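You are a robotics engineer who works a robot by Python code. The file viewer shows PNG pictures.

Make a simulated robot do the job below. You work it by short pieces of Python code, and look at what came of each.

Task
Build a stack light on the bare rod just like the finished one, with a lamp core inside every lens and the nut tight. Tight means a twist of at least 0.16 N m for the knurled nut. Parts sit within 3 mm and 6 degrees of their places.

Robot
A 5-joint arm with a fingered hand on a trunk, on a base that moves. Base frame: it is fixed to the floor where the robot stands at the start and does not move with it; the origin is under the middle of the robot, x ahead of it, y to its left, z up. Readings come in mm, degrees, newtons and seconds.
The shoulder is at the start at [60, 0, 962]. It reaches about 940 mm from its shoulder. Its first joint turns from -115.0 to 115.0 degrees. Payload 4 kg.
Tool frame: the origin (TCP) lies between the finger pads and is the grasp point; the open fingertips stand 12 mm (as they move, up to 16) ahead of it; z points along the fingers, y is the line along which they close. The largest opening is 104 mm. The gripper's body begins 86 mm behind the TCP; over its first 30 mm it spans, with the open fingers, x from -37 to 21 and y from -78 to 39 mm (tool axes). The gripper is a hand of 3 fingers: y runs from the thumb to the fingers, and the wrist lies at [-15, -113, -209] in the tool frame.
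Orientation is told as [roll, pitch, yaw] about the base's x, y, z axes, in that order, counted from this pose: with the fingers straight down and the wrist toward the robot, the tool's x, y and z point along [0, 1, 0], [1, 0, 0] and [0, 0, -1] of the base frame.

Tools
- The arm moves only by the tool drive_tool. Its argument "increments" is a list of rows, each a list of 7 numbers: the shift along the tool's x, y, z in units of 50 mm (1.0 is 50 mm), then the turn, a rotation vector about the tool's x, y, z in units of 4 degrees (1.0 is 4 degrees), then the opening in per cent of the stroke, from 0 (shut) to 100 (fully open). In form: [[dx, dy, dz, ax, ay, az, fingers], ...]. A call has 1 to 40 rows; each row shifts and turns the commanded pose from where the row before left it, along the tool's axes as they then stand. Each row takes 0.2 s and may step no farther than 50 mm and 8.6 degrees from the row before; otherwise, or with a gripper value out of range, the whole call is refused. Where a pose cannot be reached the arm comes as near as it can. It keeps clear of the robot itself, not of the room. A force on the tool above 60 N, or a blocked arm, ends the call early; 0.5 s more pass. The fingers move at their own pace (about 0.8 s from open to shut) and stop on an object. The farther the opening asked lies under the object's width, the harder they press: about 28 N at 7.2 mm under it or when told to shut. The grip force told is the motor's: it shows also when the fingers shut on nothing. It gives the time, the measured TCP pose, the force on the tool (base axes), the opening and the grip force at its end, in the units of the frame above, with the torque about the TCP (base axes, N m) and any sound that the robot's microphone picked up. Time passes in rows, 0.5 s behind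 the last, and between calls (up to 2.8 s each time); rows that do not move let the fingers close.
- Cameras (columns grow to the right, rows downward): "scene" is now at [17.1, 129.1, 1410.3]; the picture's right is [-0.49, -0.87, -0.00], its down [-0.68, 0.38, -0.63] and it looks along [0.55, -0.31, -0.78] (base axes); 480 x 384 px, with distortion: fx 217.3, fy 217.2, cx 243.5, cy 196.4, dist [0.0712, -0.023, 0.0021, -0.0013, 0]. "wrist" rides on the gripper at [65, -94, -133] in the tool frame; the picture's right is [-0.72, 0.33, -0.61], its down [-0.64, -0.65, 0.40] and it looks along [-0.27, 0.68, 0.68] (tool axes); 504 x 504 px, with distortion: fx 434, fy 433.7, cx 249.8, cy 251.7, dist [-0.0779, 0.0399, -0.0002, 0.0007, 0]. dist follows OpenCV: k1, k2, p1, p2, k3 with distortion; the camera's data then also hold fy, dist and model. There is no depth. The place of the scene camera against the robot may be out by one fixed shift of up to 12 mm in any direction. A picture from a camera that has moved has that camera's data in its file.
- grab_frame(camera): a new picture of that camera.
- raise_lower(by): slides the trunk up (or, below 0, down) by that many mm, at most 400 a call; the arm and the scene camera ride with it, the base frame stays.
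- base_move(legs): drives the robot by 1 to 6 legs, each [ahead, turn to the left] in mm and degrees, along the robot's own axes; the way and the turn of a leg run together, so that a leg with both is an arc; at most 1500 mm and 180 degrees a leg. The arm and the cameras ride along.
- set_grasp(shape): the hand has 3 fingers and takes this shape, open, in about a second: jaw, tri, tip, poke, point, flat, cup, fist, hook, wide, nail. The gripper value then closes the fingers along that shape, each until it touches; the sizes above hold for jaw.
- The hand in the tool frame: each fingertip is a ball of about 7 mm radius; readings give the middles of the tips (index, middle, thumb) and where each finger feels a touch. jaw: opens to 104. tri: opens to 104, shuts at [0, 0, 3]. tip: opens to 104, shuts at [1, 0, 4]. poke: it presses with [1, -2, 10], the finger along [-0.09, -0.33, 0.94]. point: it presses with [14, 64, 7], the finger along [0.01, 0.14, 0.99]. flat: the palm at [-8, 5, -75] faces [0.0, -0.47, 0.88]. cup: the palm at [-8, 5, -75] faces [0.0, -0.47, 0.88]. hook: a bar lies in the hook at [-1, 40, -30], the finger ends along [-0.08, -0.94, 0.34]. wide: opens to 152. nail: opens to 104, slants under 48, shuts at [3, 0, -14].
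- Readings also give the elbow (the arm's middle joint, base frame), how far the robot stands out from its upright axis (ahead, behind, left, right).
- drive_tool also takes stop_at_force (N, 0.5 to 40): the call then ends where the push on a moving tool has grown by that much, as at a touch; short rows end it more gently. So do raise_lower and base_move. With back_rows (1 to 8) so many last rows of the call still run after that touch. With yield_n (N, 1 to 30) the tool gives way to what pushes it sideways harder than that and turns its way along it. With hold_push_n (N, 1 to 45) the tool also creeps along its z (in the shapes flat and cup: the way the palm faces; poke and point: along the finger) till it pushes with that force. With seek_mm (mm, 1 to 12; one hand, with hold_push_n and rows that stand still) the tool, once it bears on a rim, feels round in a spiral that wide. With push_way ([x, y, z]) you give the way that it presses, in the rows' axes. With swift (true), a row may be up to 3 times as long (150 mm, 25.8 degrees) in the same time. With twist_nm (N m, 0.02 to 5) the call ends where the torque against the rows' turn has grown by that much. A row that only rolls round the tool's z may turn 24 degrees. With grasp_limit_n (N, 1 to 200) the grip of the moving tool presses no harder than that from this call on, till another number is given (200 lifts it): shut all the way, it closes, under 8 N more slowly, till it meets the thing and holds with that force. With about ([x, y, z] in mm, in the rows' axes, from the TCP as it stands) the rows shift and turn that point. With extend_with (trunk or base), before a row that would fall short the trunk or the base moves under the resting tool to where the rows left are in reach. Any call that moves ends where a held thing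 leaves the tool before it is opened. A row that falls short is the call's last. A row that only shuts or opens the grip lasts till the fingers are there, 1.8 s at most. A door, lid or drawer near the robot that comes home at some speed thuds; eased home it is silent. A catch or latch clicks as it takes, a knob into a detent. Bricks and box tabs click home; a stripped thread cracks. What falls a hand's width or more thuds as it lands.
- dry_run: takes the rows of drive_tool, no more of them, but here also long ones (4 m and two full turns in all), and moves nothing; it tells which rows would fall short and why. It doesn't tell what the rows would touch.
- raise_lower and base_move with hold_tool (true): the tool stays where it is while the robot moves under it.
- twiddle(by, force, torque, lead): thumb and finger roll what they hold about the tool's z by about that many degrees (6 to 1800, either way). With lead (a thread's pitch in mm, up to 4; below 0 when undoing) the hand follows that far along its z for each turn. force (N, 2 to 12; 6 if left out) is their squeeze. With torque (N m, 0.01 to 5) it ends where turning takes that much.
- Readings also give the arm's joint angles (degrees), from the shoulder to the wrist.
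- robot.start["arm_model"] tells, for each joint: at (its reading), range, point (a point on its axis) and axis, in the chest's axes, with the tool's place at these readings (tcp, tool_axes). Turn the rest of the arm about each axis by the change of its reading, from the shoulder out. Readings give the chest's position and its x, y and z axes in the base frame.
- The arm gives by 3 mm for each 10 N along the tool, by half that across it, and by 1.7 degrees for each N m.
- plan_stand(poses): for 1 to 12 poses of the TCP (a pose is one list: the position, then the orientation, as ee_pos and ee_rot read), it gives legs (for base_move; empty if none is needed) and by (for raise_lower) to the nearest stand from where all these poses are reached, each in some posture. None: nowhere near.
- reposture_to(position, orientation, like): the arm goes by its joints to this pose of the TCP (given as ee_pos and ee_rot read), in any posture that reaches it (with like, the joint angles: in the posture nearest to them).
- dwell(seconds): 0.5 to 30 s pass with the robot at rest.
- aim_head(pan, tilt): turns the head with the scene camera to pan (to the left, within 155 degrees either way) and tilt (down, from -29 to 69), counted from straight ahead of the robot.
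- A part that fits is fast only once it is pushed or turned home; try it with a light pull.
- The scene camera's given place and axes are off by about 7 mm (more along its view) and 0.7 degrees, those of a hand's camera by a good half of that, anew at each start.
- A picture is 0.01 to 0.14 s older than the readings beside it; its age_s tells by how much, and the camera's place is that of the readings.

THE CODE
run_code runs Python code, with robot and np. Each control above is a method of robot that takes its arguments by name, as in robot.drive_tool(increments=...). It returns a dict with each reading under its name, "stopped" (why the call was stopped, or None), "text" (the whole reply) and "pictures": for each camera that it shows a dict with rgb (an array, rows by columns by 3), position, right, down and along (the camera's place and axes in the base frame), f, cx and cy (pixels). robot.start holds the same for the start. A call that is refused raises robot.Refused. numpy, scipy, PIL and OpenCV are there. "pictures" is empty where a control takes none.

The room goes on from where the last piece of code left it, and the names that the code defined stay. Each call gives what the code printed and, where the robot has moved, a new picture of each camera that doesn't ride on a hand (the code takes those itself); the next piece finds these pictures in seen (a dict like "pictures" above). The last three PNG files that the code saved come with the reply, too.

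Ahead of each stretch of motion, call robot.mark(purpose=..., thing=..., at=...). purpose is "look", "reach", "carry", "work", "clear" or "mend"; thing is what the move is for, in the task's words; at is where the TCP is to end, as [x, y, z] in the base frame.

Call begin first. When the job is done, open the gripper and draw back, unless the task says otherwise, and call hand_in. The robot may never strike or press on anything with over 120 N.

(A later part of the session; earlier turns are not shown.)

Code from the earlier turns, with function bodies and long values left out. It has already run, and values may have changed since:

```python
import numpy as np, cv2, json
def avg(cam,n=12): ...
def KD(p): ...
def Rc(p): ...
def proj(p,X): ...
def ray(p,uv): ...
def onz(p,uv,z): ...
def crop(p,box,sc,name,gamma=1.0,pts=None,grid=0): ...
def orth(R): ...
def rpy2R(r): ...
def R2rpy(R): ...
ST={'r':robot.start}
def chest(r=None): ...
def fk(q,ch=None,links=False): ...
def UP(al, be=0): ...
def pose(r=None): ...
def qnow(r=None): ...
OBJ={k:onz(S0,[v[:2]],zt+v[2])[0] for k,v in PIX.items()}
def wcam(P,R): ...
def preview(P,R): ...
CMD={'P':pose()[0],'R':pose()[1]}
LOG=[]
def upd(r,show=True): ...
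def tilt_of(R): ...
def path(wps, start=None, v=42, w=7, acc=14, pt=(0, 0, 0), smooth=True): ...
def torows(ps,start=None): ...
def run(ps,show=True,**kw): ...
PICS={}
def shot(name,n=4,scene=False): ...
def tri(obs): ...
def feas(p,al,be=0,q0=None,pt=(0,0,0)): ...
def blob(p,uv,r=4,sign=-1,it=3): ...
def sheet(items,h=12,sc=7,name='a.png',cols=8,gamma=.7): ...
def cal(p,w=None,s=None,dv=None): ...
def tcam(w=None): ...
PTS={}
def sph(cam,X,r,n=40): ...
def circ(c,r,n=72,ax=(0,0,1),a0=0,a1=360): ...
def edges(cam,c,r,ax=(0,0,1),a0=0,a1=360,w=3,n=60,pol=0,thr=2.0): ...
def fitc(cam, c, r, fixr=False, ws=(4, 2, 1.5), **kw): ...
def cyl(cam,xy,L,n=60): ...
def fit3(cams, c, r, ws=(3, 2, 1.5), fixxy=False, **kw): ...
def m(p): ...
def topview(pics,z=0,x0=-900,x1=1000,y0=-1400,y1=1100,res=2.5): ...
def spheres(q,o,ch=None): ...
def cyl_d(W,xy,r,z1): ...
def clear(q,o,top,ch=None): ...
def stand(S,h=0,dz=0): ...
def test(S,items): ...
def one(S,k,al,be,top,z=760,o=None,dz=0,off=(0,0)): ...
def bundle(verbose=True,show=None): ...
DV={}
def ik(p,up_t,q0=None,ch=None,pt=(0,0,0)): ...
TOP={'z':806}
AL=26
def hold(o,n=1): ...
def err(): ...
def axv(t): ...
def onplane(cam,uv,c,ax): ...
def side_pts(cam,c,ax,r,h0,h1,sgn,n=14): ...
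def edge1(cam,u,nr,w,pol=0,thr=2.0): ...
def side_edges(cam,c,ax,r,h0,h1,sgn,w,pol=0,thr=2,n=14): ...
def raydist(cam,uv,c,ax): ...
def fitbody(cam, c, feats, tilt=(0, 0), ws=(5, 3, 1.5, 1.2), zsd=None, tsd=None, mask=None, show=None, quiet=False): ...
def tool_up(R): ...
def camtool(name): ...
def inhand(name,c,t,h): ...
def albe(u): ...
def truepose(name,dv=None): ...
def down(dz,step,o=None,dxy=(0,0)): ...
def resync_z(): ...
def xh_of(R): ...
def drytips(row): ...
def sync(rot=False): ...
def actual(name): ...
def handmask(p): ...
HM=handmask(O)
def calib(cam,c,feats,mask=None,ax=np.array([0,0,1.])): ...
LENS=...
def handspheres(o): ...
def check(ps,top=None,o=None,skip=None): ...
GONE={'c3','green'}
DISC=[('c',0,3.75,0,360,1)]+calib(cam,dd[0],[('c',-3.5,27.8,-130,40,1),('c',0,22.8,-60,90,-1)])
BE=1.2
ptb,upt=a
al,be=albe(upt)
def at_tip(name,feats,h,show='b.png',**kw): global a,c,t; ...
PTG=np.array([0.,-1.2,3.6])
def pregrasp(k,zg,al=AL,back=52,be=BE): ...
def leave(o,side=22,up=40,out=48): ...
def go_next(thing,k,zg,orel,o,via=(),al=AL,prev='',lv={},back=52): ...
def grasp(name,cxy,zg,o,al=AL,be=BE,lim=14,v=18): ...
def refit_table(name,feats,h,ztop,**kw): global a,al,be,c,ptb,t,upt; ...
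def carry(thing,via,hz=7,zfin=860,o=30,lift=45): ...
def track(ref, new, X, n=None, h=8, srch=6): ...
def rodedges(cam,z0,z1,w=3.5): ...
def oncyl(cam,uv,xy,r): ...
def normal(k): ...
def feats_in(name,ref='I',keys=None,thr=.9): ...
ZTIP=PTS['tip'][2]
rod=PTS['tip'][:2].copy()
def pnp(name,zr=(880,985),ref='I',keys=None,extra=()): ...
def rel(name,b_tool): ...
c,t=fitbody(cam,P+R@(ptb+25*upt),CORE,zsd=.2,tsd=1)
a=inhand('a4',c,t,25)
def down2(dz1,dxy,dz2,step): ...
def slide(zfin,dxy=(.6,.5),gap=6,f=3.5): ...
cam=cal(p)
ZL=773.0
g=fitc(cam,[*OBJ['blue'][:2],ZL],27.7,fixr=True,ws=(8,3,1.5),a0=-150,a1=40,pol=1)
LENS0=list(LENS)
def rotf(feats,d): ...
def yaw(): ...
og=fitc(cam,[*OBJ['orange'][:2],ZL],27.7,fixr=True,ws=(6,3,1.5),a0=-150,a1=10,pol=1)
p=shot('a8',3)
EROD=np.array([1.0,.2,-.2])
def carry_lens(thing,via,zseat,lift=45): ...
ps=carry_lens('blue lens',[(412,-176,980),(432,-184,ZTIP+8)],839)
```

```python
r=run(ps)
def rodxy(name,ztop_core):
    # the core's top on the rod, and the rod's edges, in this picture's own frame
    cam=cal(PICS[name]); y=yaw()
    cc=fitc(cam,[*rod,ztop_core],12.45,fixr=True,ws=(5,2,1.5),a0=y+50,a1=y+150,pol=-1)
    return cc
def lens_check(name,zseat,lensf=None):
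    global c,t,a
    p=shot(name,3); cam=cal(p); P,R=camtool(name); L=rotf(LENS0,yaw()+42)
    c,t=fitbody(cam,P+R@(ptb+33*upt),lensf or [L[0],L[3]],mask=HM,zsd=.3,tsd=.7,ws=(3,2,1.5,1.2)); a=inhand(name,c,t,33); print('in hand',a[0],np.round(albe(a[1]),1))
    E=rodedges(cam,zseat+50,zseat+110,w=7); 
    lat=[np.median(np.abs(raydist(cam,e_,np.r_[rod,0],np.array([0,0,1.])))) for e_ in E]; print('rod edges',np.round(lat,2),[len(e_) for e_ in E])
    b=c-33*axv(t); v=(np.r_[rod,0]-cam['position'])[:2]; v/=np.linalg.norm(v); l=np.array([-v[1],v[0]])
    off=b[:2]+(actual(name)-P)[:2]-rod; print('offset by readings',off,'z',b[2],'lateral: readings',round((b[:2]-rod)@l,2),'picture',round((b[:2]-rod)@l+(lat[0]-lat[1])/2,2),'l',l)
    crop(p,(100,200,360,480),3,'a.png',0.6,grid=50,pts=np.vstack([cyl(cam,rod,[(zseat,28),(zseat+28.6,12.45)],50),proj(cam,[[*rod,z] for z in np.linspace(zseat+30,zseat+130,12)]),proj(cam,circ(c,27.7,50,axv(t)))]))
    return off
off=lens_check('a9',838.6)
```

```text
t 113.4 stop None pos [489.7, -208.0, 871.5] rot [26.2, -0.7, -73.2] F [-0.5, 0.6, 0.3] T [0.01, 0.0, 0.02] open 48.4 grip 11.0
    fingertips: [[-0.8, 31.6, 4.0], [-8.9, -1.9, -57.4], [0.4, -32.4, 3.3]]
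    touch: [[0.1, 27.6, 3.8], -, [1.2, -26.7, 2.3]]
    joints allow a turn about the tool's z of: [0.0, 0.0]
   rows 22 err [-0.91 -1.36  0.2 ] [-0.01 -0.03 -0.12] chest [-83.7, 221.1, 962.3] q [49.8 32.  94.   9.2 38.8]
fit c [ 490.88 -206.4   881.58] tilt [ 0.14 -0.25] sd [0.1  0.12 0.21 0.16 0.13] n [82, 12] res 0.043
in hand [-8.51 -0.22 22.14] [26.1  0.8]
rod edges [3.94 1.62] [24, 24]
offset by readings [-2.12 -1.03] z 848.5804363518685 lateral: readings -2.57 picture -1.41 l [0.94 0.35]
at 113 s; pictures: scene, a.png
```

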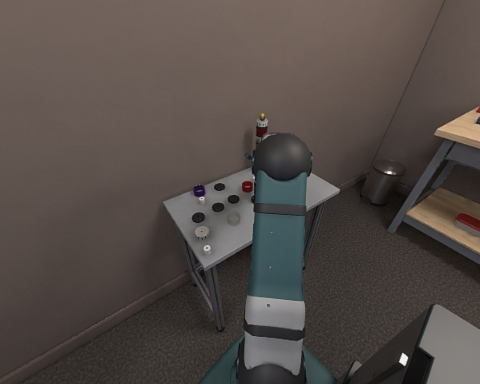

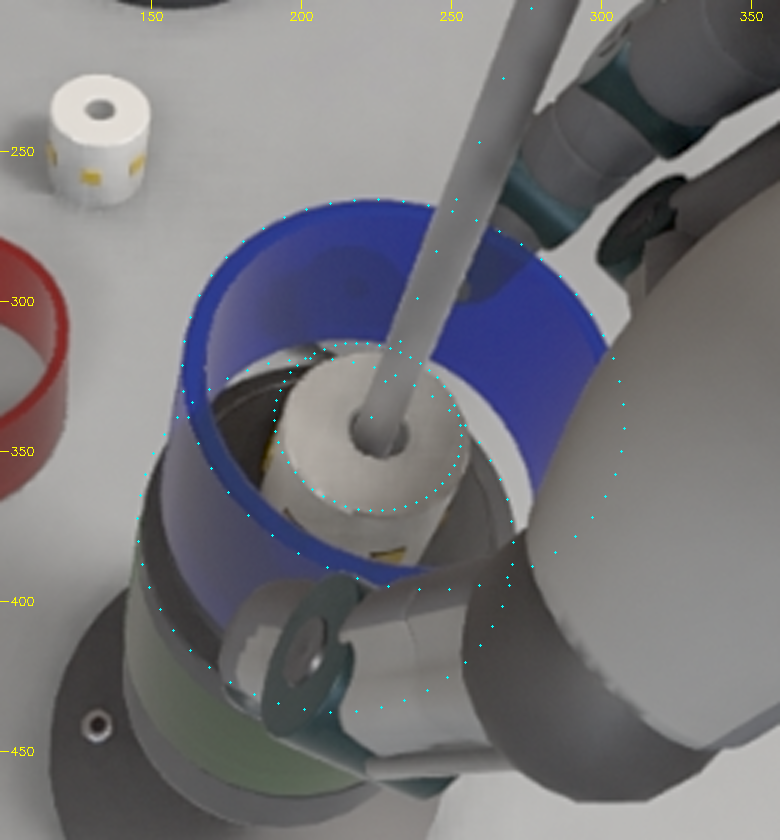

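```python
r=run(down2(4,(1.1,1.0),12,2),stop_at_force=3.5); sync(); print('seated',pose()[0][2],'expected 861.4')
p=shot('b1',2); cam=cal(p); P,R=camtool('b1'); L=rotf(LENS0,yaw()+42)
c,t=fitbody(cam,P+R@(ptb+33*upt),[L[0],L[3]],mask=HM,zsd=.5,tsd=1.5,ws=(3,2,1.5,1.2))
crop(p,(100,200,360,480),3,'b.png',0.6,grid=50)
TOP['z']=873
ps,pg=go_next('black disc','d3',750,72,72,via=[(470,-105,880,AL,BE,72)],lv=dict(out=50,side=20,up=36),back=50)
```

```text
t 115.3 stop stopped in row 7: the force on the tool changed by as much as was asked; the commanded pose now lies on the row's line, as far along as the tool got pos [492.4, -205.6, 861.0] rot [26.2, -0.6, -73.1] F [0.0, -0.3, 1.1] T [0.01, -0.03, -0.02] open 48.4 grip 11.0
    fingertips: [[-0.8, 31.6, 4.0], [-8.9, -1.9, -57.4], [0.4, -32.4, 3.3]]
    touch: [[-0.3, 28.2, 4.3], -, [1.5, -26.4, 3.2]]
    joints allow a turn about the tool's z of: [0.0, 0.0]
    stopped in row 7: the force on the tool changed by as much as was asked; the commanded pose now lies on the row's line, as far along as the tool got
   rows 8 err [0.69 0.04 5.7 ] [ 0.09  0.   -0.15] chest [-83.9, 221.3, 962.3] q [49.7 33.  94.1  8.1 39. ]
seated 861.0 expected 861.4
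fit c [ 493.73 -205.    872.19] tilt [0.12 0.1 ] sd [0.11 0.14 0.25 0.15 0.14] n [81, 14] res 0.035
clear rod [8, 18, 21, 10, 21, 18, 17, 7, 1] model 185.0 wall 208.0 {}
at 115 s; pictures: scene, b.png
```

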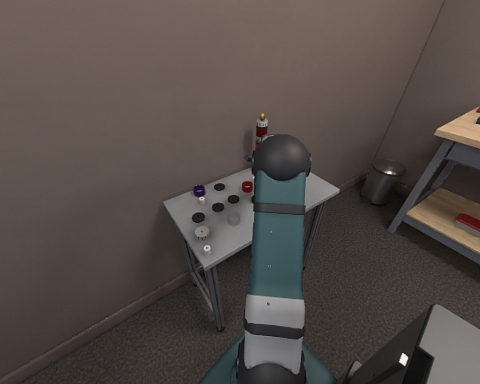

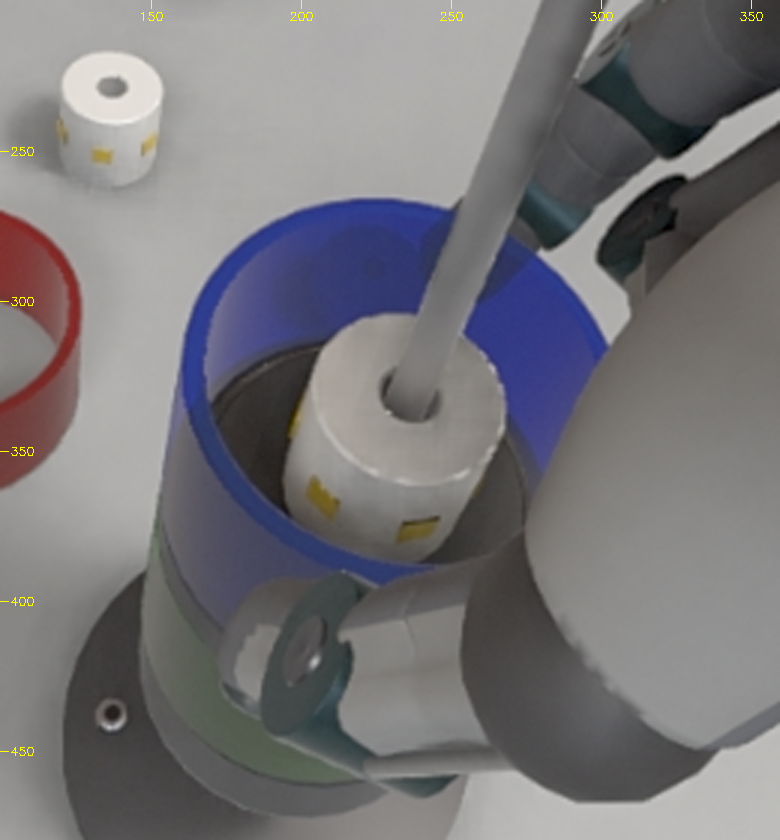

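```python
for k in PTS:
    if k in OBJ and k not in ('cap','c2'): OBJ[k][:2]=PTS[k][:2]
d=OBJ['d3']; CMD['o']=72
rel_=hold(72,1)
W=leave(72,out=52,side=16,up=34)+[(450,-120,897,AL,BE,72),(520,-80,865,AL,BE,72),(d[0]-2,d[1]+6,800,AL,BE,72)]
ps=path(W); check(ps,skip='d3'); check(path([(d[0],d[1],750,AL,BE,72)],start=ps[-1][:2],pt=PTG),skip='d3')
```

```text
clear rod [8, 19, 23, 15, 27, 41, 53, 44, 29, 21] model 185.0 wall 187.0 {}
clear rod [15, 8, 6] model 190.0 wall 186.0 {'red': 14, 'd2': 15}
at 115 s; pictures: none, as the robot has not moved
```

```python
A3=22
W=leave(72,out=52,side=16,up=34)+[(450,-120,897,AL,BE,72),(520,-80,865,A3,BE,72),(d[0]-2,d[1]+6,800,A3,BE,72)]
ps=path(W); check(ps,skip='d3'); check(path([(d[0],d[1],750,A3,BE,72)],start=ps[-1][:2],pt=PTG),skip='d3')
robot.mark(purpose='clear',thing='blue lens',at=[450,-120,897])
robot.mark(purpose='reach',thing='black disc',at=[float(d[0]),float(d[1]),753.5])
r=run(rel_+ps)
p=shot('b2',3); cam=cal(p)
ZD=753.3
DISC0=list(DISC)
DF=rotf(DISC0,yaw()+63)
c,t=fitbody(cam,np.r_[d[:2],ZD],DF,tsd=.2,zsd=1,ws=(7,4,2,1.5),show='b.png')
crop(p,(0,0,504,504),2,'a.png',0.6,grid=50)
```

```text
clear rod [8, 19, 23, 15, 27, 43, 56, 48, 34, 27] model 185.0 wall 184.0 {}
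clear rod [22, 13, 12] model 190.0 wall 183.0 {'red': 16, 'd2': 18}
t 118.5 stop None pos [566.2, -101.9, 799.9] rot [21.9, -1.0, -57.6] F [-0.3, -0.8, -0.2] T [0.02, -0.01, 0.04] open 76.0 grip 0.1
    fingertips: [[-0.2, 45.6, 4.1], [-9.0, -4.5, -46.8], [0.3, -45.9, 3.3]]
    joints allow a turn about the tool's z of: [0.0, 0.0]
   rows 11 err [-1.07  0.11 -0.1 ] [0.12 0.19 0.16] chest [-84.0, 221.3, 962.3] q [38.5 39.9 92.6  4.4 33.1]
fit c [ 570.   -109.69  753.41] tilt [-0.04 -0.1 ] sd [0.06 0.08 0.17 0.09 0.1 ] n [33, 89, 79] res 0.042
at 119 s; pictures: scene, b.png, a.png
```

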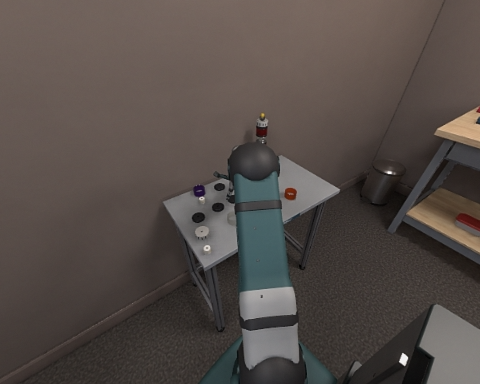

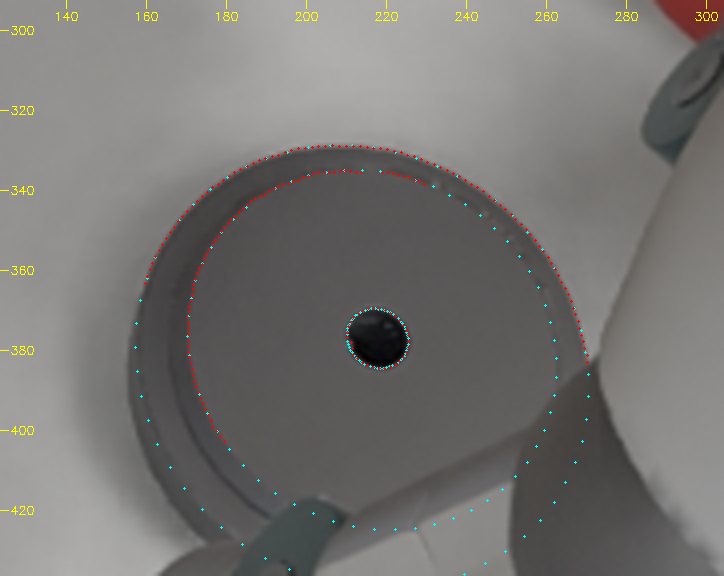

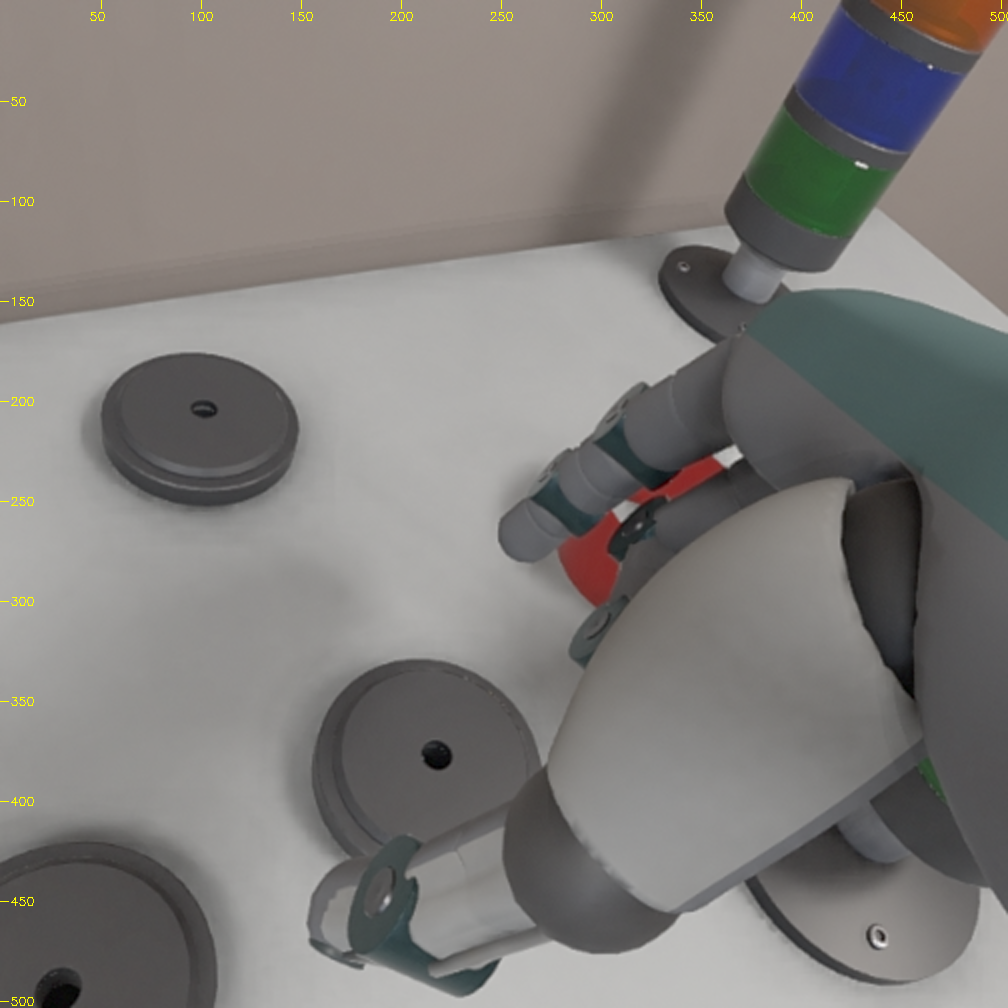

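```python
def grasp_flat(name,cxy,o,al,be=BE,lim=14):
    e=camtool(name)[0]-CMD['P']
    r=run(path([(cxy[0]-e[0],cxy[1]-e[1],753.5,al,be,o,18)],pt=PTG,acc=9),show=False)
    r=run(down(8,2),stop_at_force=2); sync()
    assert r['stopped'] and abs(pose()[0][2]-753.5)<2.2, 'height'
    return run(hold(0),grasp_limit_n=lim)
r=grasp_flat('b2',c,72,A3)
p=shot('b3',3)
refit_table('b3',DF,13.7,ZD,show='b.png')
GONE.add('d3')
ps=carry('black disc',[(562,-100,900),(535,-142,ZTIP+10)],zfin=882,o=50)
```

```text
t 120.9 stop stopped in row 4: the force on the tool changed by as much as was asked; the commanded pose now lies on the row's line, as far along as the tool got pos [568.2, -112.5, 752.6] rot [21.8, -1.0, -58.1] F [0.4, 0.0, 0.7] T [0.02, 0.05, -0.03] open 76.0 grip 0.0
    fingertips: [[-0.2, 45.6, 4.1], [-9.0, -4.5, -46.8], [0.3, -45.9, 3.3]]
    touch: [-, -, [-4.4, -49.5, 10.3]]
    joints allow a turn about the tool's z of: [0.0, 0.0]
    stopped in row 4: the force on the tool changed by as much as was asked; the commanded pose now lies on the row's line, as far along as the tool got
   rows 4 err [-0.12 -1.24  3.74] [0.06 0.28 0.27] chest [-83.9, 221.3, 962.3] q [39.2 45.7 91.2  0.  33. ]
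t 123.0 stop None pos [568.0, -112.2, 752.8] rot [21.9, -1.0, -58.2] F [-0.1, 0.5, 0.6] T [0.09, 0.01, 0.02] open 46.7 grip 14.3
    mean force: [-0.39, 0.29, 1.07]
    fingertips: [[0.2, 30.3, 3.9], [-8.4, -4.6, -53.2], [1.4, -33.5, 3.0]]
    touch: [[-0.5, 26.1, 4.0], -, [-0.5, -28.9, 4.0]]
    joints allow a turn about the tool's z of: [0.0, 0.0]
   rows 1 err [-0.37 -1.12 -0.3 ] [0.12 0.19 0.18] chest [-84.0, 221.3, 962.3] q [39.2 45.6 91.2  0.1 33. ]
fit c [ 570.41 -109.81  753.69] tilt [-0.24 -0.13] sd [0.05 0.05 0.1  0.1  0.09] n [33, 79, 51] res 0.058
in hand [-2.84 -1.24 13.57] 21.5 1.0 xh 2.3
clear rod [11, 18, 32, 39, 40, 38, 41, 51, 54, 45, 28, 29, 25] model 183.0 wall 187.0 {}
at 123 s; pictures: scene, b.png
```

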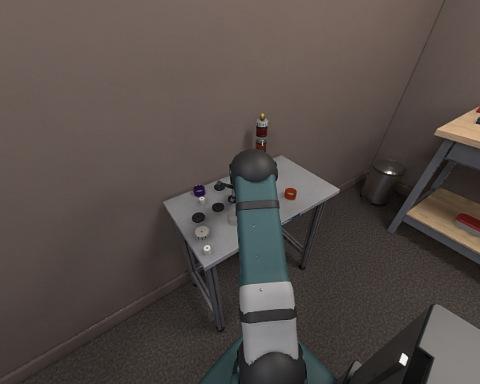

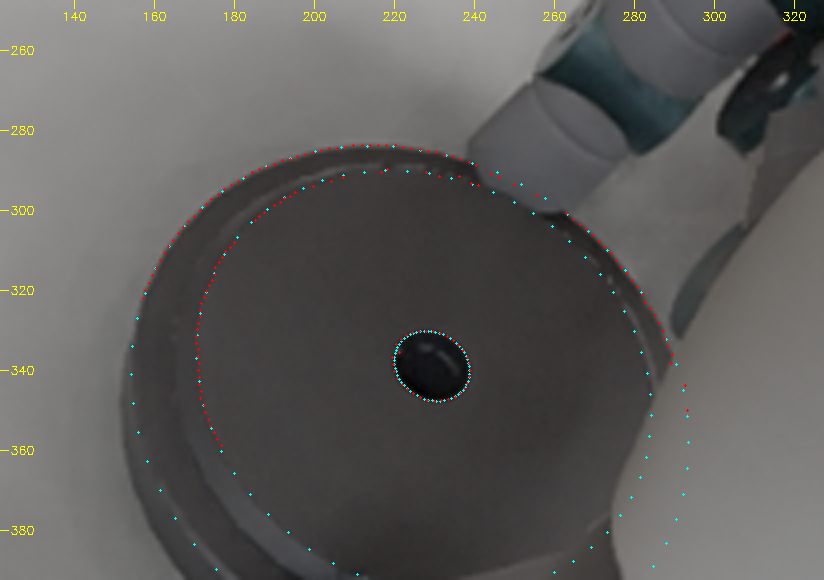

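```python
r=run(ps)
def at_tip(name,feats,h,**kw):
    global c,t,a
    p=shot(name,3); cam=cal(p); P,R=camtool(name)
    c,t=fitbody(cam,P+R@(ptb+h*upt),feats,show='b.png',**kw); a=inhand(name,c,t,h)
    pnp(name,zr=(TOP['z']+25,995) if TOP['z']<940 else None); off=rel(name,a[0])
    print('in hand',a[0],np.round(albe(a[1]),1),'was',ptb,'OFFSET',off,'true-cmd',truepose(name)[0]-CMD['P'])
    cam=cal(p,dv=DV[name])
    crop(p,(0,0,504,504),1,'a.png',0.6,pts=np.vstack([proj(cam,[[*rod,z] for z in np.linspace(TOP['z'],ZTIP,12)])]))
    return off
off=at_tip('b4',rotf(DISC0,yaw()+63),13.7)
```

```text
t 124.3 stop stopped in row 4: the held thing left the tool; the commanded pose is now the measured one pos [567.6, -109.0, 800.6] rot [21.3, -0.8, -57.7] F [0.7, -0.3, -0.6] T [0.0, 0.03, -0.02] open 15.7 grip 0.1
    fingertips: [[-0.1, 14.7, 4.6], [-7.7, -4.4, -48.9], [-0.2, -17.1, 2.7]]
    joints allow a turn about the tool's z of: [0.0, 0.0]
    stopped in row 4: the held thing left the tool; the commanded pose is now the measured one
   rows 13 err [  77.03   98.78 -270.8 ] [ 0.08  0.3  10.75] chest [-83.7, 220.3, 961.8] q [39.  40.1 91.5  5.8 32.4]
fit c [ 563.48 -101.57  811.05] tilt [-0.65  0.08] sd [0.34 0.39 0.79 0.38 0.49] n [2, 14, 15] res 0.116
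numpy/_core/fromnumeric.py:3860: RuntimeWarning: Mean of empty slice.
  return _methods._mean(a, axis=axis, dtype=dtype,
numpy/_core/_methods.py:144: RuntimeWarning: invalid value encountered in scalar divide
  ret = ret.dtype.type(ret / rcount)
pnp 0 [0, 0] dv [ 0.38 -0.06 -1.53  0.    0.    0.  ] res nan
in hand [-1.13 -7.96  6.2 ] [20.7  0.4] was [-2.84 -1.24 13.57] OFFSET [  70.66  104.14 -254.69] true-cmd [  76.65   98.83 -269.27]
at 125 s; pictures: scene, b.png, a.png
```

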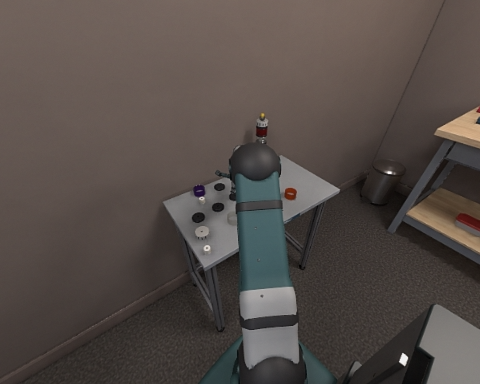

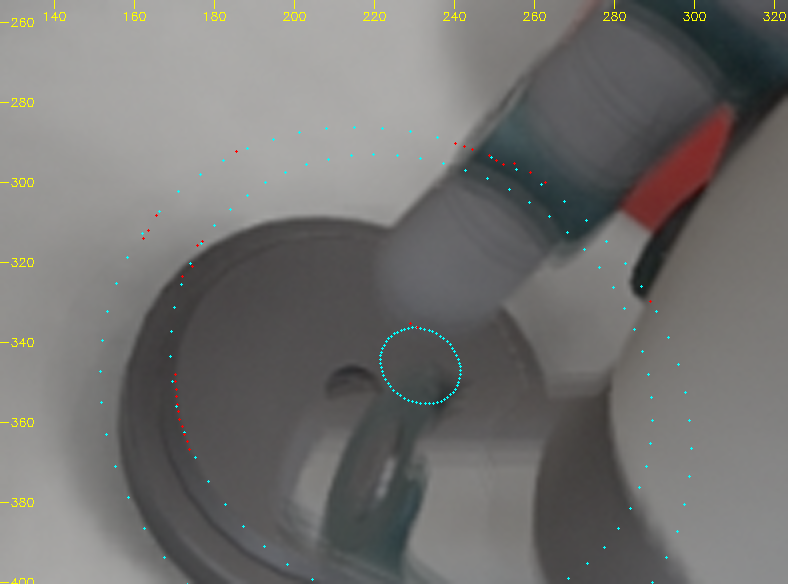

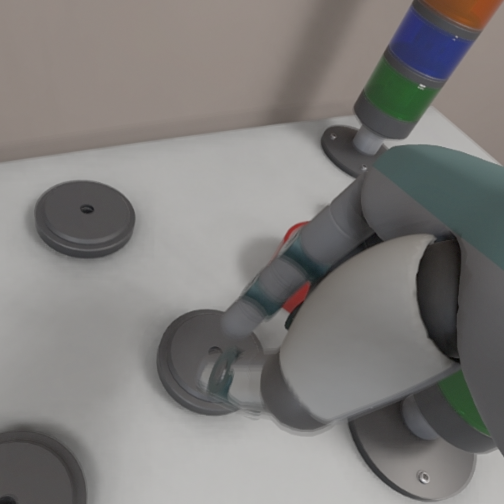

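```python
GONE.discard('d3')
CMD['P'],CMD['R']=pose(); CMD['o']=0; sync(True)
robot.mark(purpose='mend',thing='black disc',at=[569,-109,753])
P,R,q=feas(CMD['P']+[0,0,-8],A3,BE)
r=run([(P,R,70),(P,R,70),(P,R,70)])
p=shot('b5',3); cam=cal(p)
DF=rotf(DISC0,yaw()+63)
c,t=fitbody(cam,onz(cam,[blob(cam,tuple(proj(cam,[570,-106,ZD])[0]),12)],ZD)[0],DF,tsd=1,zsd=1,ws=(7,4,2,1.5),show='b.png')
crop(p,(0,0,504,504),2,'a.png',0.6,grid=50)
for l in LOG[-6:]: print(l['t'],l['fingertips'],l.get('touch'),l['force'],l['finger_force'])
```

```text
t 125.7 stop None pos [566.5, -110.5, 794.6] rot [21.9, -1.2, -58.2] F [1.2, -0.4, 0.3] T [-0.01, -0.04, -0.02] open 74.2 grip 0.1
    mean force: [0.1, -0.01, 0.37]
    fingertips: [[0.5, 44.0, 4.3], [-7.7, -4.4, -48.9], [0.9, -44.9, 2.4]]
    joints allow a turn about the tool's z of: [0.0, 0.0]
   rows 3 err [-0.28 -1.8   0.43] [-0.05  0.08 -0.01] chest [-85.4, 220.6, 962.1] q [39.2 40.7 92.1  3.9 33. ]
fit c [567.24 -99.36 753.66] tilt [-1.95  0.94] sd [0.24 0.27 0.69 0.61 0.54] n [13, 6, 2] res 0.095
118.5 [[-0.2, 45.6, 4.1], [-9.0, -4.5, -46.8], [0.3, -45.9, 3.3]] None [-0.3, -0.8, -0.2] 0.1
119.7 [[-0.2, 45.6, 4.1], [-9.0, -4.5, -46.8], [0.3, -45.9, 3.3]] None [-0.2, 0.6, 0.0] 0.0
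120.9 [[-0.2, 45.6, 4.1], [-9.0, -4.5, -46.8], [0.3, -45.9, 3.3]] [None, None, [-4.4, -49.5, 10.3]] [0.4, 0.0, 0.7] 0.0
123.0 [[0.2, 30.3, 3.9], [-8.4, -4.6, -53.2], [1.4, -33.5, 3.0]] [[-0.5, 26.1, 4.0], None, [-0.5, -28.9, 4.0]] [-0.1, 0.5, 0.6] 14.3
124.3 [[-0.1, 14.7, 4.6], [-7.7, -4.4, -48.9], [-0.2, -17.1, 2.7]] None [0.7, -0.3, -0.6] 0.1
125.7 [[0.5, 44.0, 4.3], [-7.7, -4.4, -48.9], [0.9, -44.9, 2.4]] None [1.2, -0.4, 0.3] 0.1
at 126 s; pictures: scene, b.png, a.png
```

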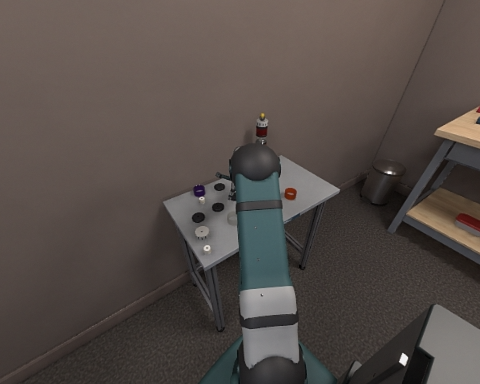

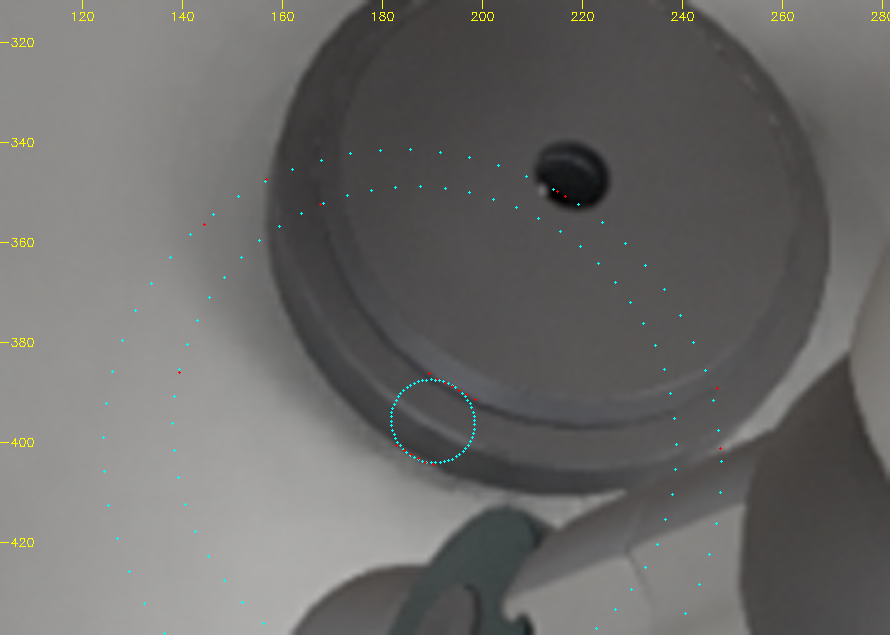

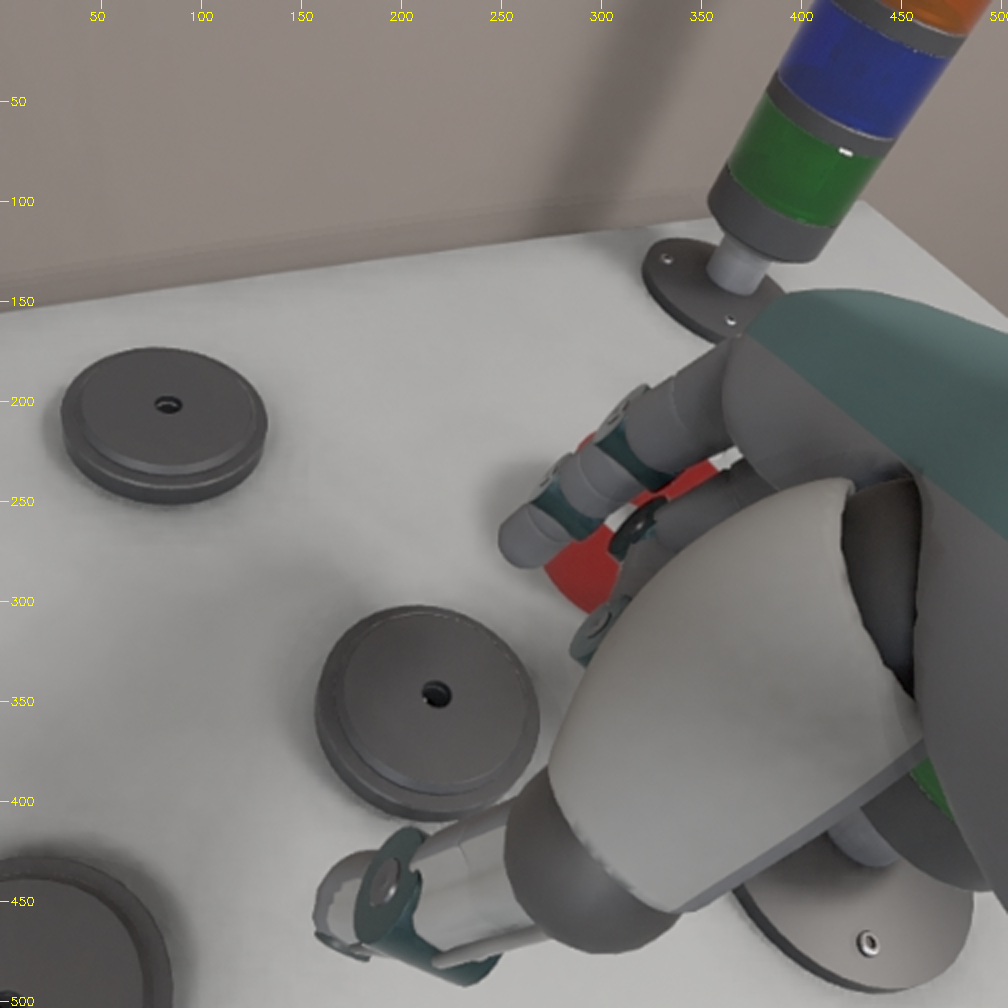

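```python
c,t=fitbody(cam,onz(cam,[(218,346.5)],ZD)[0],DF,tsd=1,zsd=1,ws=(4,2,1.5))
OBJ['d3'][:2]=c[:2]
check(path([(c[0],c[1],750,20,-.6,68)],pt=PTG),skip='d3')
def grasp_flat(name,cxy,o,al,be=-.6,lim=10,f=4):
    e=camtool(name)[0]-CMD['P']
    r=run(path([(cxy[0]-e[0],cxy[1]-e[1],752.5,al,be,o,18)],pt=PTG,acc=9),show=False)
    r=run(down(8,2),stop_at_force=f); sync()
    assert r['stopped'] and abs(pose()[0][2]-752.5)<2.5, 'height'
    al_,be_=tilt_of(CMD['R']); P,R,q=feas(CMD['P']+[0,0,-.8],al_,be_)
    return run([(P,R,o),(P,R,0)],grasp_limit_n=lim)
def contact():
    r=ST['r']; up=pose()[1].T@[0,0,1.]
    for i in (0,2):
        if r.get('touch') and r['touch'][i] is not None: d=np.array(r['touch'][i])-r['fingertips'][i]; print('finger',i,'centre h',round(np.array(r['fingertips'][i])@up,1),'touch h rel',round(d@up,1),end='; ')
    print()
```

```text
fit c [ 580.87 -124.89  753.54] tilt [-0.04 -0.08] sd [0.08 0.1  0.19 0.11 0.11] n [33, 90, 62] res 0.052
clear rod [15, 10, 11] model 170.0 wall 170.0 {'red': 3}
at 126 s; pictures: none, as the robot has not moved
```

```python
r=grasp_flat('b5',c,66,21)
contact()
p=shot('b6',3)
refit_table('b6',DF,13.7,ZD,show='b.png')
r=run(down(-24,8))
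contact()
assert not r['stopped']
p=shot('b7',3); cam=cal(p); P,R=camtool('b7')
c,t=fitbody(cam,P+R@(ptb+13.7*upt),DF,show='a.png'); a=inhand('b7',c,t,13.7); print(a[0],albe(a[1]),'flange top h',a[0]@a[1]+10.1)
```

```text
t 128.4 stop stopped in row 4: the force on the tool changed by as much as was asked; the commanded pose now lies on the row's line, as far along as the tool got pos [578.6, -126.4, 751.6] rot [20.9, 0.3, -58.5] F [0.3, 0.4, 0.7] T [-0.01, -0.04, 0.04] open 69.8 grip 0.0
    fingertips: [[0.7, 40.6, 3.6], [-8.6, -3.6, -46.3], [0.2, -42.0, 3.1]]
    touch: [[-5.2, 45.5, 10.5], -, -]
    joints allow a turn about the tool's z of: [0.0, 0.0]
    stopped in row 4: the force on the tool changed by as much as was asked; the commanded pose now lies on the row's line, as far along as the tool got
   rows 4 err [-1.17 -1.09  3.75] [-0.31 -0.07  0.08] chest [-85.5, 220.6, 962.1] q [39.7 48.4 85.   5.2 32.7]
t 129.3 stop None pos [578.5, -126.9, 751.7] rot [20.9, 0.3, -58.6] F [0.3, -0.5, 2.2] T [-0.05, -0.07, 0.03] open 58.9 grip 0.0
    fingertips: [[0.1, 35.1, 4.2], [-8.6, -3.6, -46.3], [0.6, -37.5, 3.6]]
    touch: [[-4.3, 36.9, 10.9], -, [-3.9, -38.8, 10.0]]
    joints allow a turn about the tool's z of: [0.0, 0.0]
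   rows 2 err [-1.1  -0.92  0.8 ] [-0.31 -0.07  0.04] chest [-85.6, 220.6, 962.2] q [39.7 48.4 85.   5.1 32.7]
finger 0 centre h -4.1 touch h rel -7.8; finger 2 centre h -3.0 touch h rel -7.6; 
fit c [ 580.34 -124.93  753.69] tilt [ 0.14 -0.3 ] sd [0.04 0.06 0.1  0.12 0.12] n [33, 77, 45] res 0.077
in hand [-3.96 -1.54 12.17] 20.9 -0.0 xh 0.6
t 130.6 stop None pos [580.7, -126.4, 774.6] rot [20.9, 0.5, -58.5] F [-0.5, 0.2, -0.2] T [-0.03, -0.04, -0.01] open 47.4 grip 10.4
    fingertips: [[0.2, 29.4, 4.3], [-8.2, -3.4, -53.7], [-0.3, -33.5, 3.5]]
    touch: [[-0.2, 25.6, 4.0], -, [1.1, -28.1, 3.2]]
    joints allow a turn about the tool's z of: [0.0, 0.0]
   rows 3 err [ 1.1  -0.42 -0.3 ] [-0.14  0.03  0.13] chest [-85.3, 220.5, 962.1] q [39.7 46.  85.1  7.5 32.7]
finger 0 centre h -4.2 touch h rel 0.2; finger 2 centre h -3.1 touch h rel 0.7; 
fit c [ 581.2  -125.96  776.02] tilt [-0.65 -0.45] sd [0.09 0.11 0.23 0.12 0.14] n [33, 78, 49] res 0.055
[-4.36 -0.78 12.62] (np.float64(20.165516005336023), np.float64(-0.3717331812713338)) flange top h -3.246345352408465
at 131 s; pictures: scene, b.png, a.png
```

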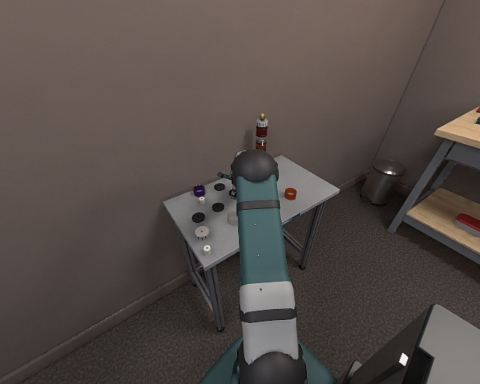

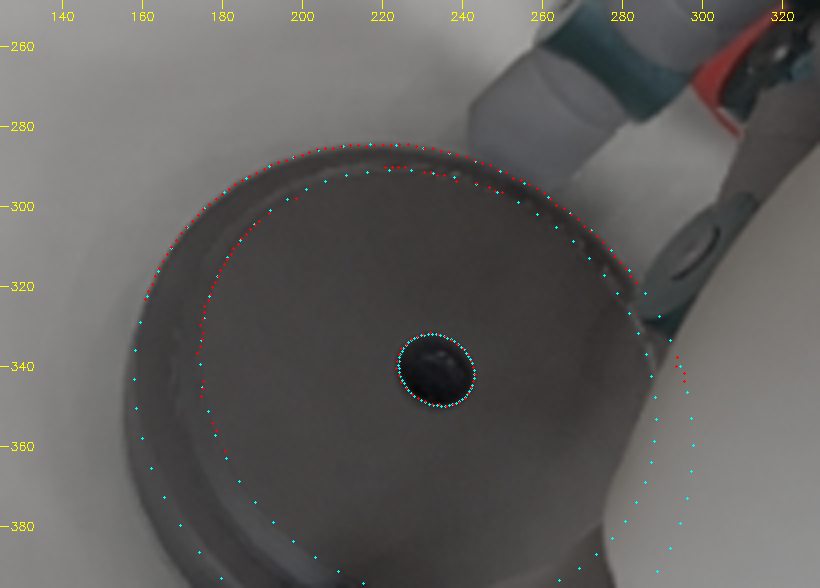

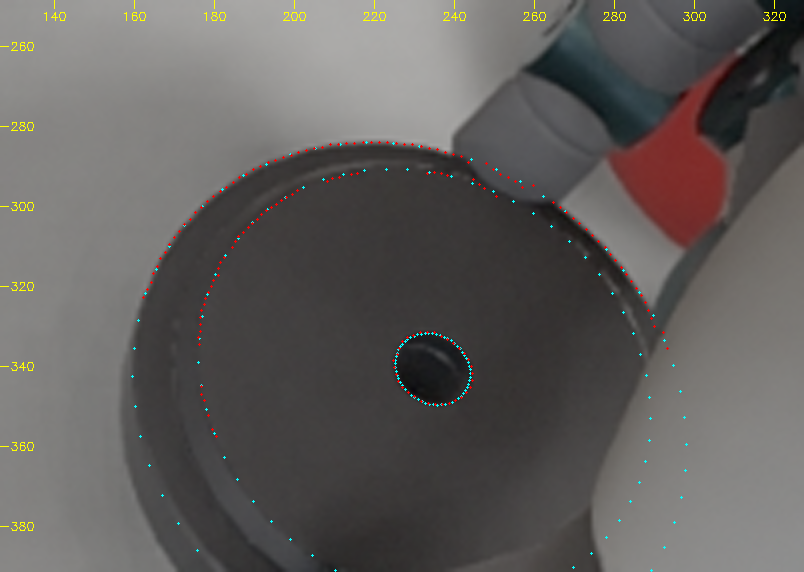

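```python
GONE.add('d3')
ptb,upt=a; al,be=albe(upt)
ps=carry('black disc',[(570,-112,910),(537,-146,ZTIP+10)],zfin=882,o=50,lift=30)
r=run(ps); assert not r['stopped']
contact()
off=at_tip('b8',rotf(DISC0,yaw()+63),13.7)
```

```text
clear rod [16, 25, 37, 38, 37, 38, 48, 55, 52, 30, 29, 25] model 177.0 wall 175.0 {'red': 22}
t 133.5 stop None pos [491.9, -205.4, 1070.4] rot [20.3, 0.4, -67.5] F [-0.5, -0.6, 0.1] T [-0.04, -0.01, -0.02] open 47.4 grip 9.8
    fingertips: [[0.2, 29.4, 4.3], [-7.7, -3.1, -59.3], [-0.3, -33.5, 3.5]]
    touch: [[-0.3, 25.9, 3.8], -, [0.6, -28.8, 2.7]]
    joints allow a turn about the tool's z of: [0.0, 0.0]
   rows 12 err [-0.56  1.48 -0.66] [ 0.08 -0.11 -0.08] chest [-85.4, 220.5, 962.1] q [49.4 25.6 68.5 44.7 31.8]
finger 0 centre h -4.2 touch h rel 0.3; finger 2 centre h -3.2 touch h rel 1.0; 
fit c [ 491.99 -204.54 1073.03] tilt [ 0.06 -0.61] sd [0.06 0.11 0.18 0.11 0.13] n [32, 81, 56] res 0.058
pnp 10 [17, 18] dv [ 1.71  0.27 -0.88 -0.04  0.06 -0.02] res 0.5
in hand [-4.19 -0.9  12.23] [20.   0.2] was [-4.36 -0.78 12.62] OFFSET [0.54 1.73 7.93] true-cmd [1.54 1.81 0.3 ]
at 133 s; pictures: scene, b.png, a.png
```

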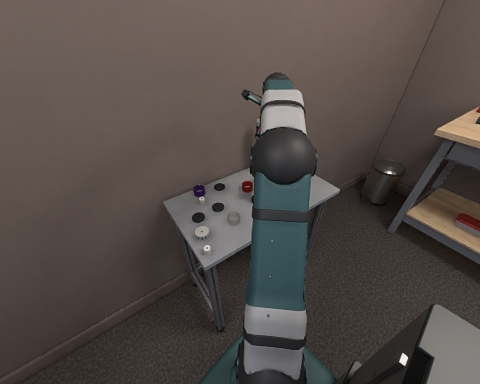

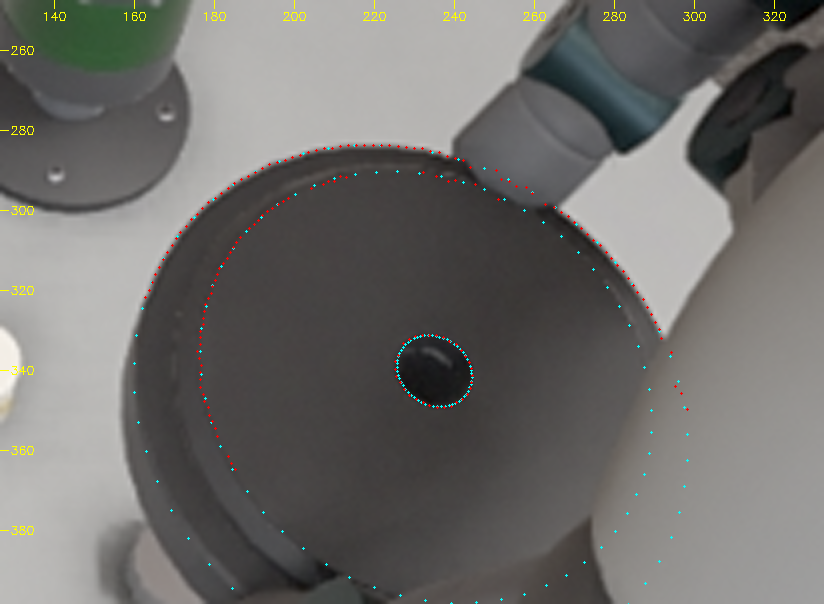

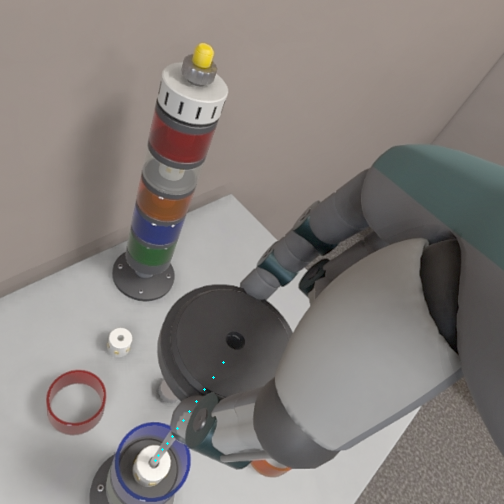

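```python
r=run(down2(4,-off[:2]*.9,24,4.5),stop_at_force=3)
if r['stopped']: sync()
contact()
p=shot('b9',2); cam=cal(p)
crop(p,(140,250,340,450),3,'a.png',0.6,grid=50,pts=proj(cam,[[*rod,ZTIP]]))
```

```text
t 135.5 stop None pos [492.0, -207.7, 1043.4] rot [20.1, 0.5, -67.6] F [0.3, 2.2, -0.1] T [0.06, 0.01, -0.02] open 47.3 grip 10.0
    fingertips: [[0.2, 29.4, 4.3], [-7.7, -3.1, -59.3], [-0.3, -33.5, 3.5]]
    touch: [[0.1, 24.2, 4.3], -, [-0.8, -28.3, 2.9]]
    joints allow a turn about the tool's z of: [0.0, 0.0]
   rows 8 err [0.03 0.74 0.34] [ 0.09  0.11 -0.07] chest [-85.4, 220.8, 962.1] q [49.6 26.1 72.4 40.4 31.6]
finger 0 centre h -4.2 touch h rel 0.0; finger 2 centre h -3.1 touch h rel 0.3;
at 136 s; pictures: scene, a.png
```

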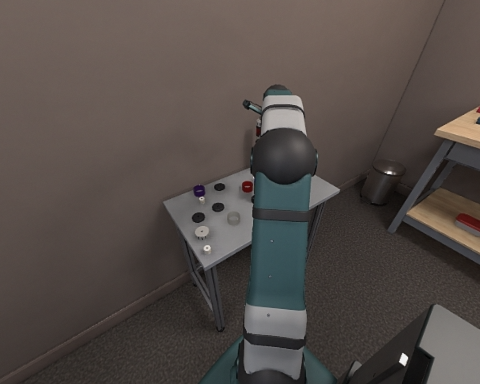

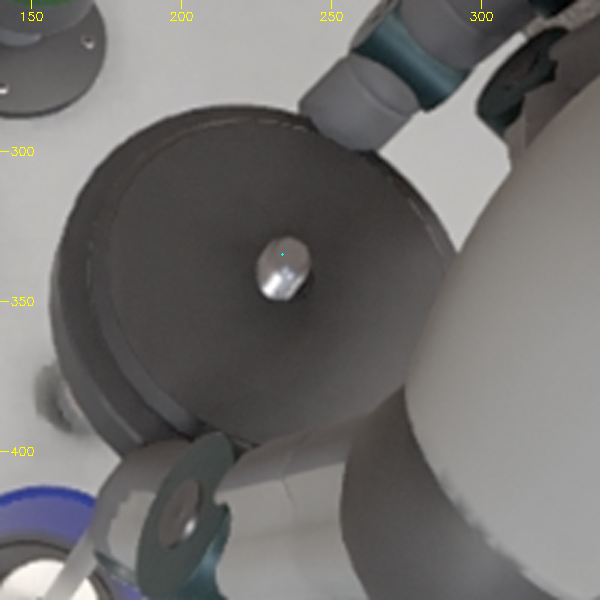

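```python
def slide(zfin,h,dxy=(0,0),gap=7,f=3,bump=0):
    ptm=ptb+h*upt; s0=CMD['P']+CMD['R']@ptm; al_,be_=tilt_of(CMD['R']); dz=CMD['P'][2]-zfin-gap; x,y=s0[:2]+dxy
    W=[(x,y,s0[2]-.25*dz,al_+bump,be_,0),(x,y,s0[2]-.7*dz,al_+bump,be_,0),(x,y,s0[2]-dz,al_,be_,0)]
    r=run(path(W,v=28,acc=10,pt=ptm)); assert not r['stopped']
    r=run(down(gap+7,2),stop_at_force=f); sync(); print('seated at',pose()[0][2],'expected',zfin)
    return r
r=slide(881,11,dxy=(.2,.8),bump=2.5)
p=shot('c1',2); cam=cal(p); P,R=camtool('c1')
c,t=fitbody(cam,P+R@(ptb+13.7*upt),rotf(DISC0,yaw()+63)[1:],tsd=3)
crop(p,(100,230,360,504),3,'a.png',0.6,grid=50)
```

```text
t 137.5 stop None pos [493.0, -208.7, 887.3] rot [20.2, 0.2, -67.5] F [-0.1, 0.3, -0.5] T [-0.04, 0.01, 0.01] open 47.3 grip 9.9
    fingertips: [[0.2, 29.4, 4.3], [-7.7, -3.1, -59.3], [-0.3, -33.5, 3.5]]
    touch: [[0.2, 25.1, 4.5], -, [0.0, -29.4, 2.3]]
    joints allow a turn about the tool's z of: [0.0, 0.0]
   rows 8 err [ 0.83 -1.06 -0.7 ] [-0.15 -0.1   0.  ] chest [-85.4, 220.5, 962.1] q [49.5 32.6 88.1 18.  31.6]
t 139.2 stop stopped in row 6: the force on the tool changed by as much as was asked; the commanded pose now lies on the row's line, as far along as the tool got pos [493.5, -207.1, 881.8] rot [20.3, 0.2, -67.5] F [0.0, 0.6, 1.7] T [0.03, -0.03, -0.03] open 47.4 grip 9.6
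    fingertips: [[0.2, 29.4, 4.3], [-7.7, -3.1, -59.3], [-0.3, -33.5, 3.5]]
    touch: [[0.8, 26.7, 4.1], -, [-0.1, -28.4, 3.0]]
    joints allow a turn about the tool's z of: [0.0, 0.0]
    stopped in row 6: the force on the tool changed by as much as was asked; the commanded pose now lies on the row's line, as far along as the tool got
   rows 7 err [1.33 0.54 7.8 ] [-0.11 -0.19 -0.04] chest [-85.5, 220.6, 962.1] q [49.4 33.  88.6 17.1 31.7]
seated at 881.8 expected 881
fit c [ 492.74 -205.83  882.35] tilt [-0.47 -0.47] sd [0.14 0.24 0.37 0.2  0.19] n [72, 59] res 0.051
at 139 s; pictures: scene, a.png
```

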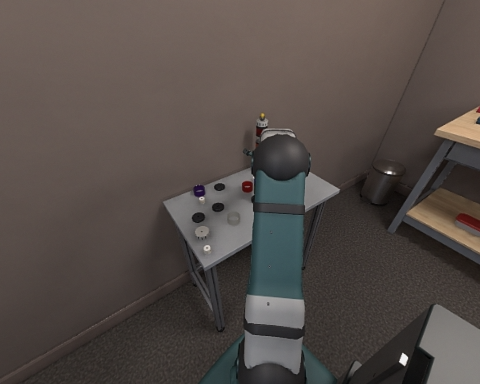

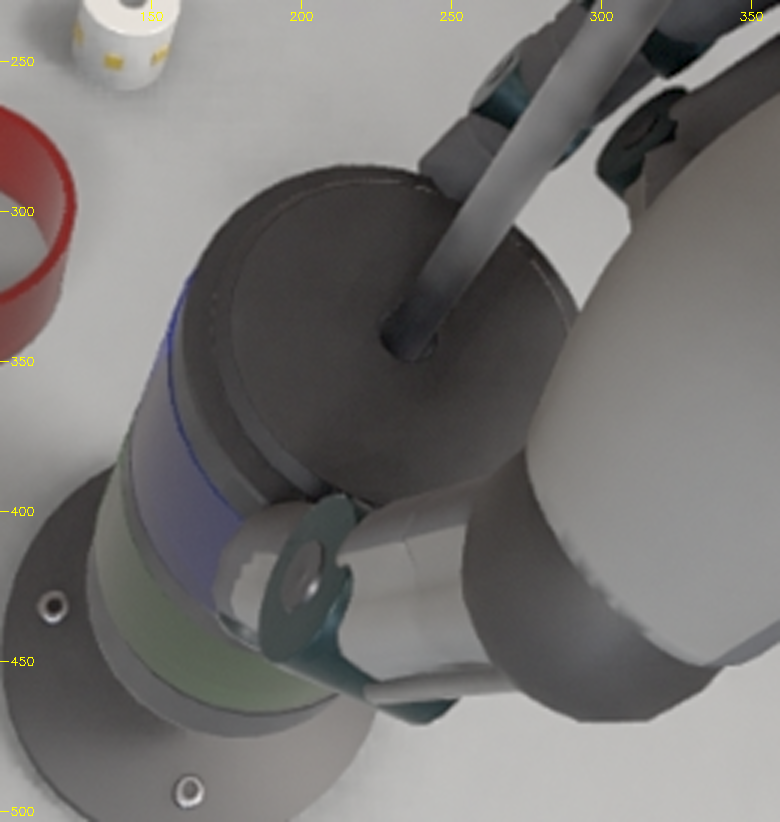

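```python
TOP['z']=883; BE=.6
ps,pg=go_next('lamp core','c4',756.5,70,44,via=[(452,-115,915,23,BE,66),(545,-40,880,AL,BE,50)],lv=dict(out=52,side=16,up=32))
robot.mark(purpose='reach',thing='lamp core',at=[float(x) for x in np.r_[OBJ['c4'][:2],760]])
r=run(ps)
p=shot('c2',3); cam=cal(p)
ZC=763.9
def find_core(cam,k):
    u=proj(cam,[*OBJ[k][:2],ZC])[0]; h=fitc(cam,onz(cam,[blob(cam,tuple(u),10.5)],ZC)[0],3.8,pol=1,ws=(2.5,1.5)); print(h,OBJ[k]); return h[0]
hc=find_core(cam,'c4')
crop(p,(0,0,504,504),2,'a.png',0.6,grid=50,pts=cyl(cam,hc,[(ZC,12.45)],30))
check(path([(*hc[:2],756.5,AL,BE,44)],pt=PTG),skip='c4')
```

```text
clear rod [6, 21, 27, 21, 33, 56, 76, 89, 108, 119, 127, 132] model 176.0 wall 124.0 {}
t 142.9 stop None pos [630.1, 2.5, 804.7] rot [25.9, -0.7, -51.5] F [-0.5, -0.6, 0.1] T [0.02, 0.01, 0.02] open 44.9 grip 0.1
    fingertips: [[0.2, 29.4, 4.3], [-9.0, -4.1, -47.0], [-0.3, -31.7, 3.1]]
    joints allow a turn about the tool's z of: [0.0, 0.0]
   rows 13 err [ 1.99  0.78 -1.79] [-0.14  0.02  0.26] chest [-85.6, 220.7, 962.1] q [28.5 40.8 91.   3.5 38.3]
(array([648.08,  17.18, 763.9 ]), np.float64(3.872296179686078), np.float64(0.04552494887218428), 60) [646.64  17.55 766.  ]
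clear rod [136, 145, 151] model 282.0 wall 104.0 {'purple': 8}
at 143 s; pictures: scene, a.png
```

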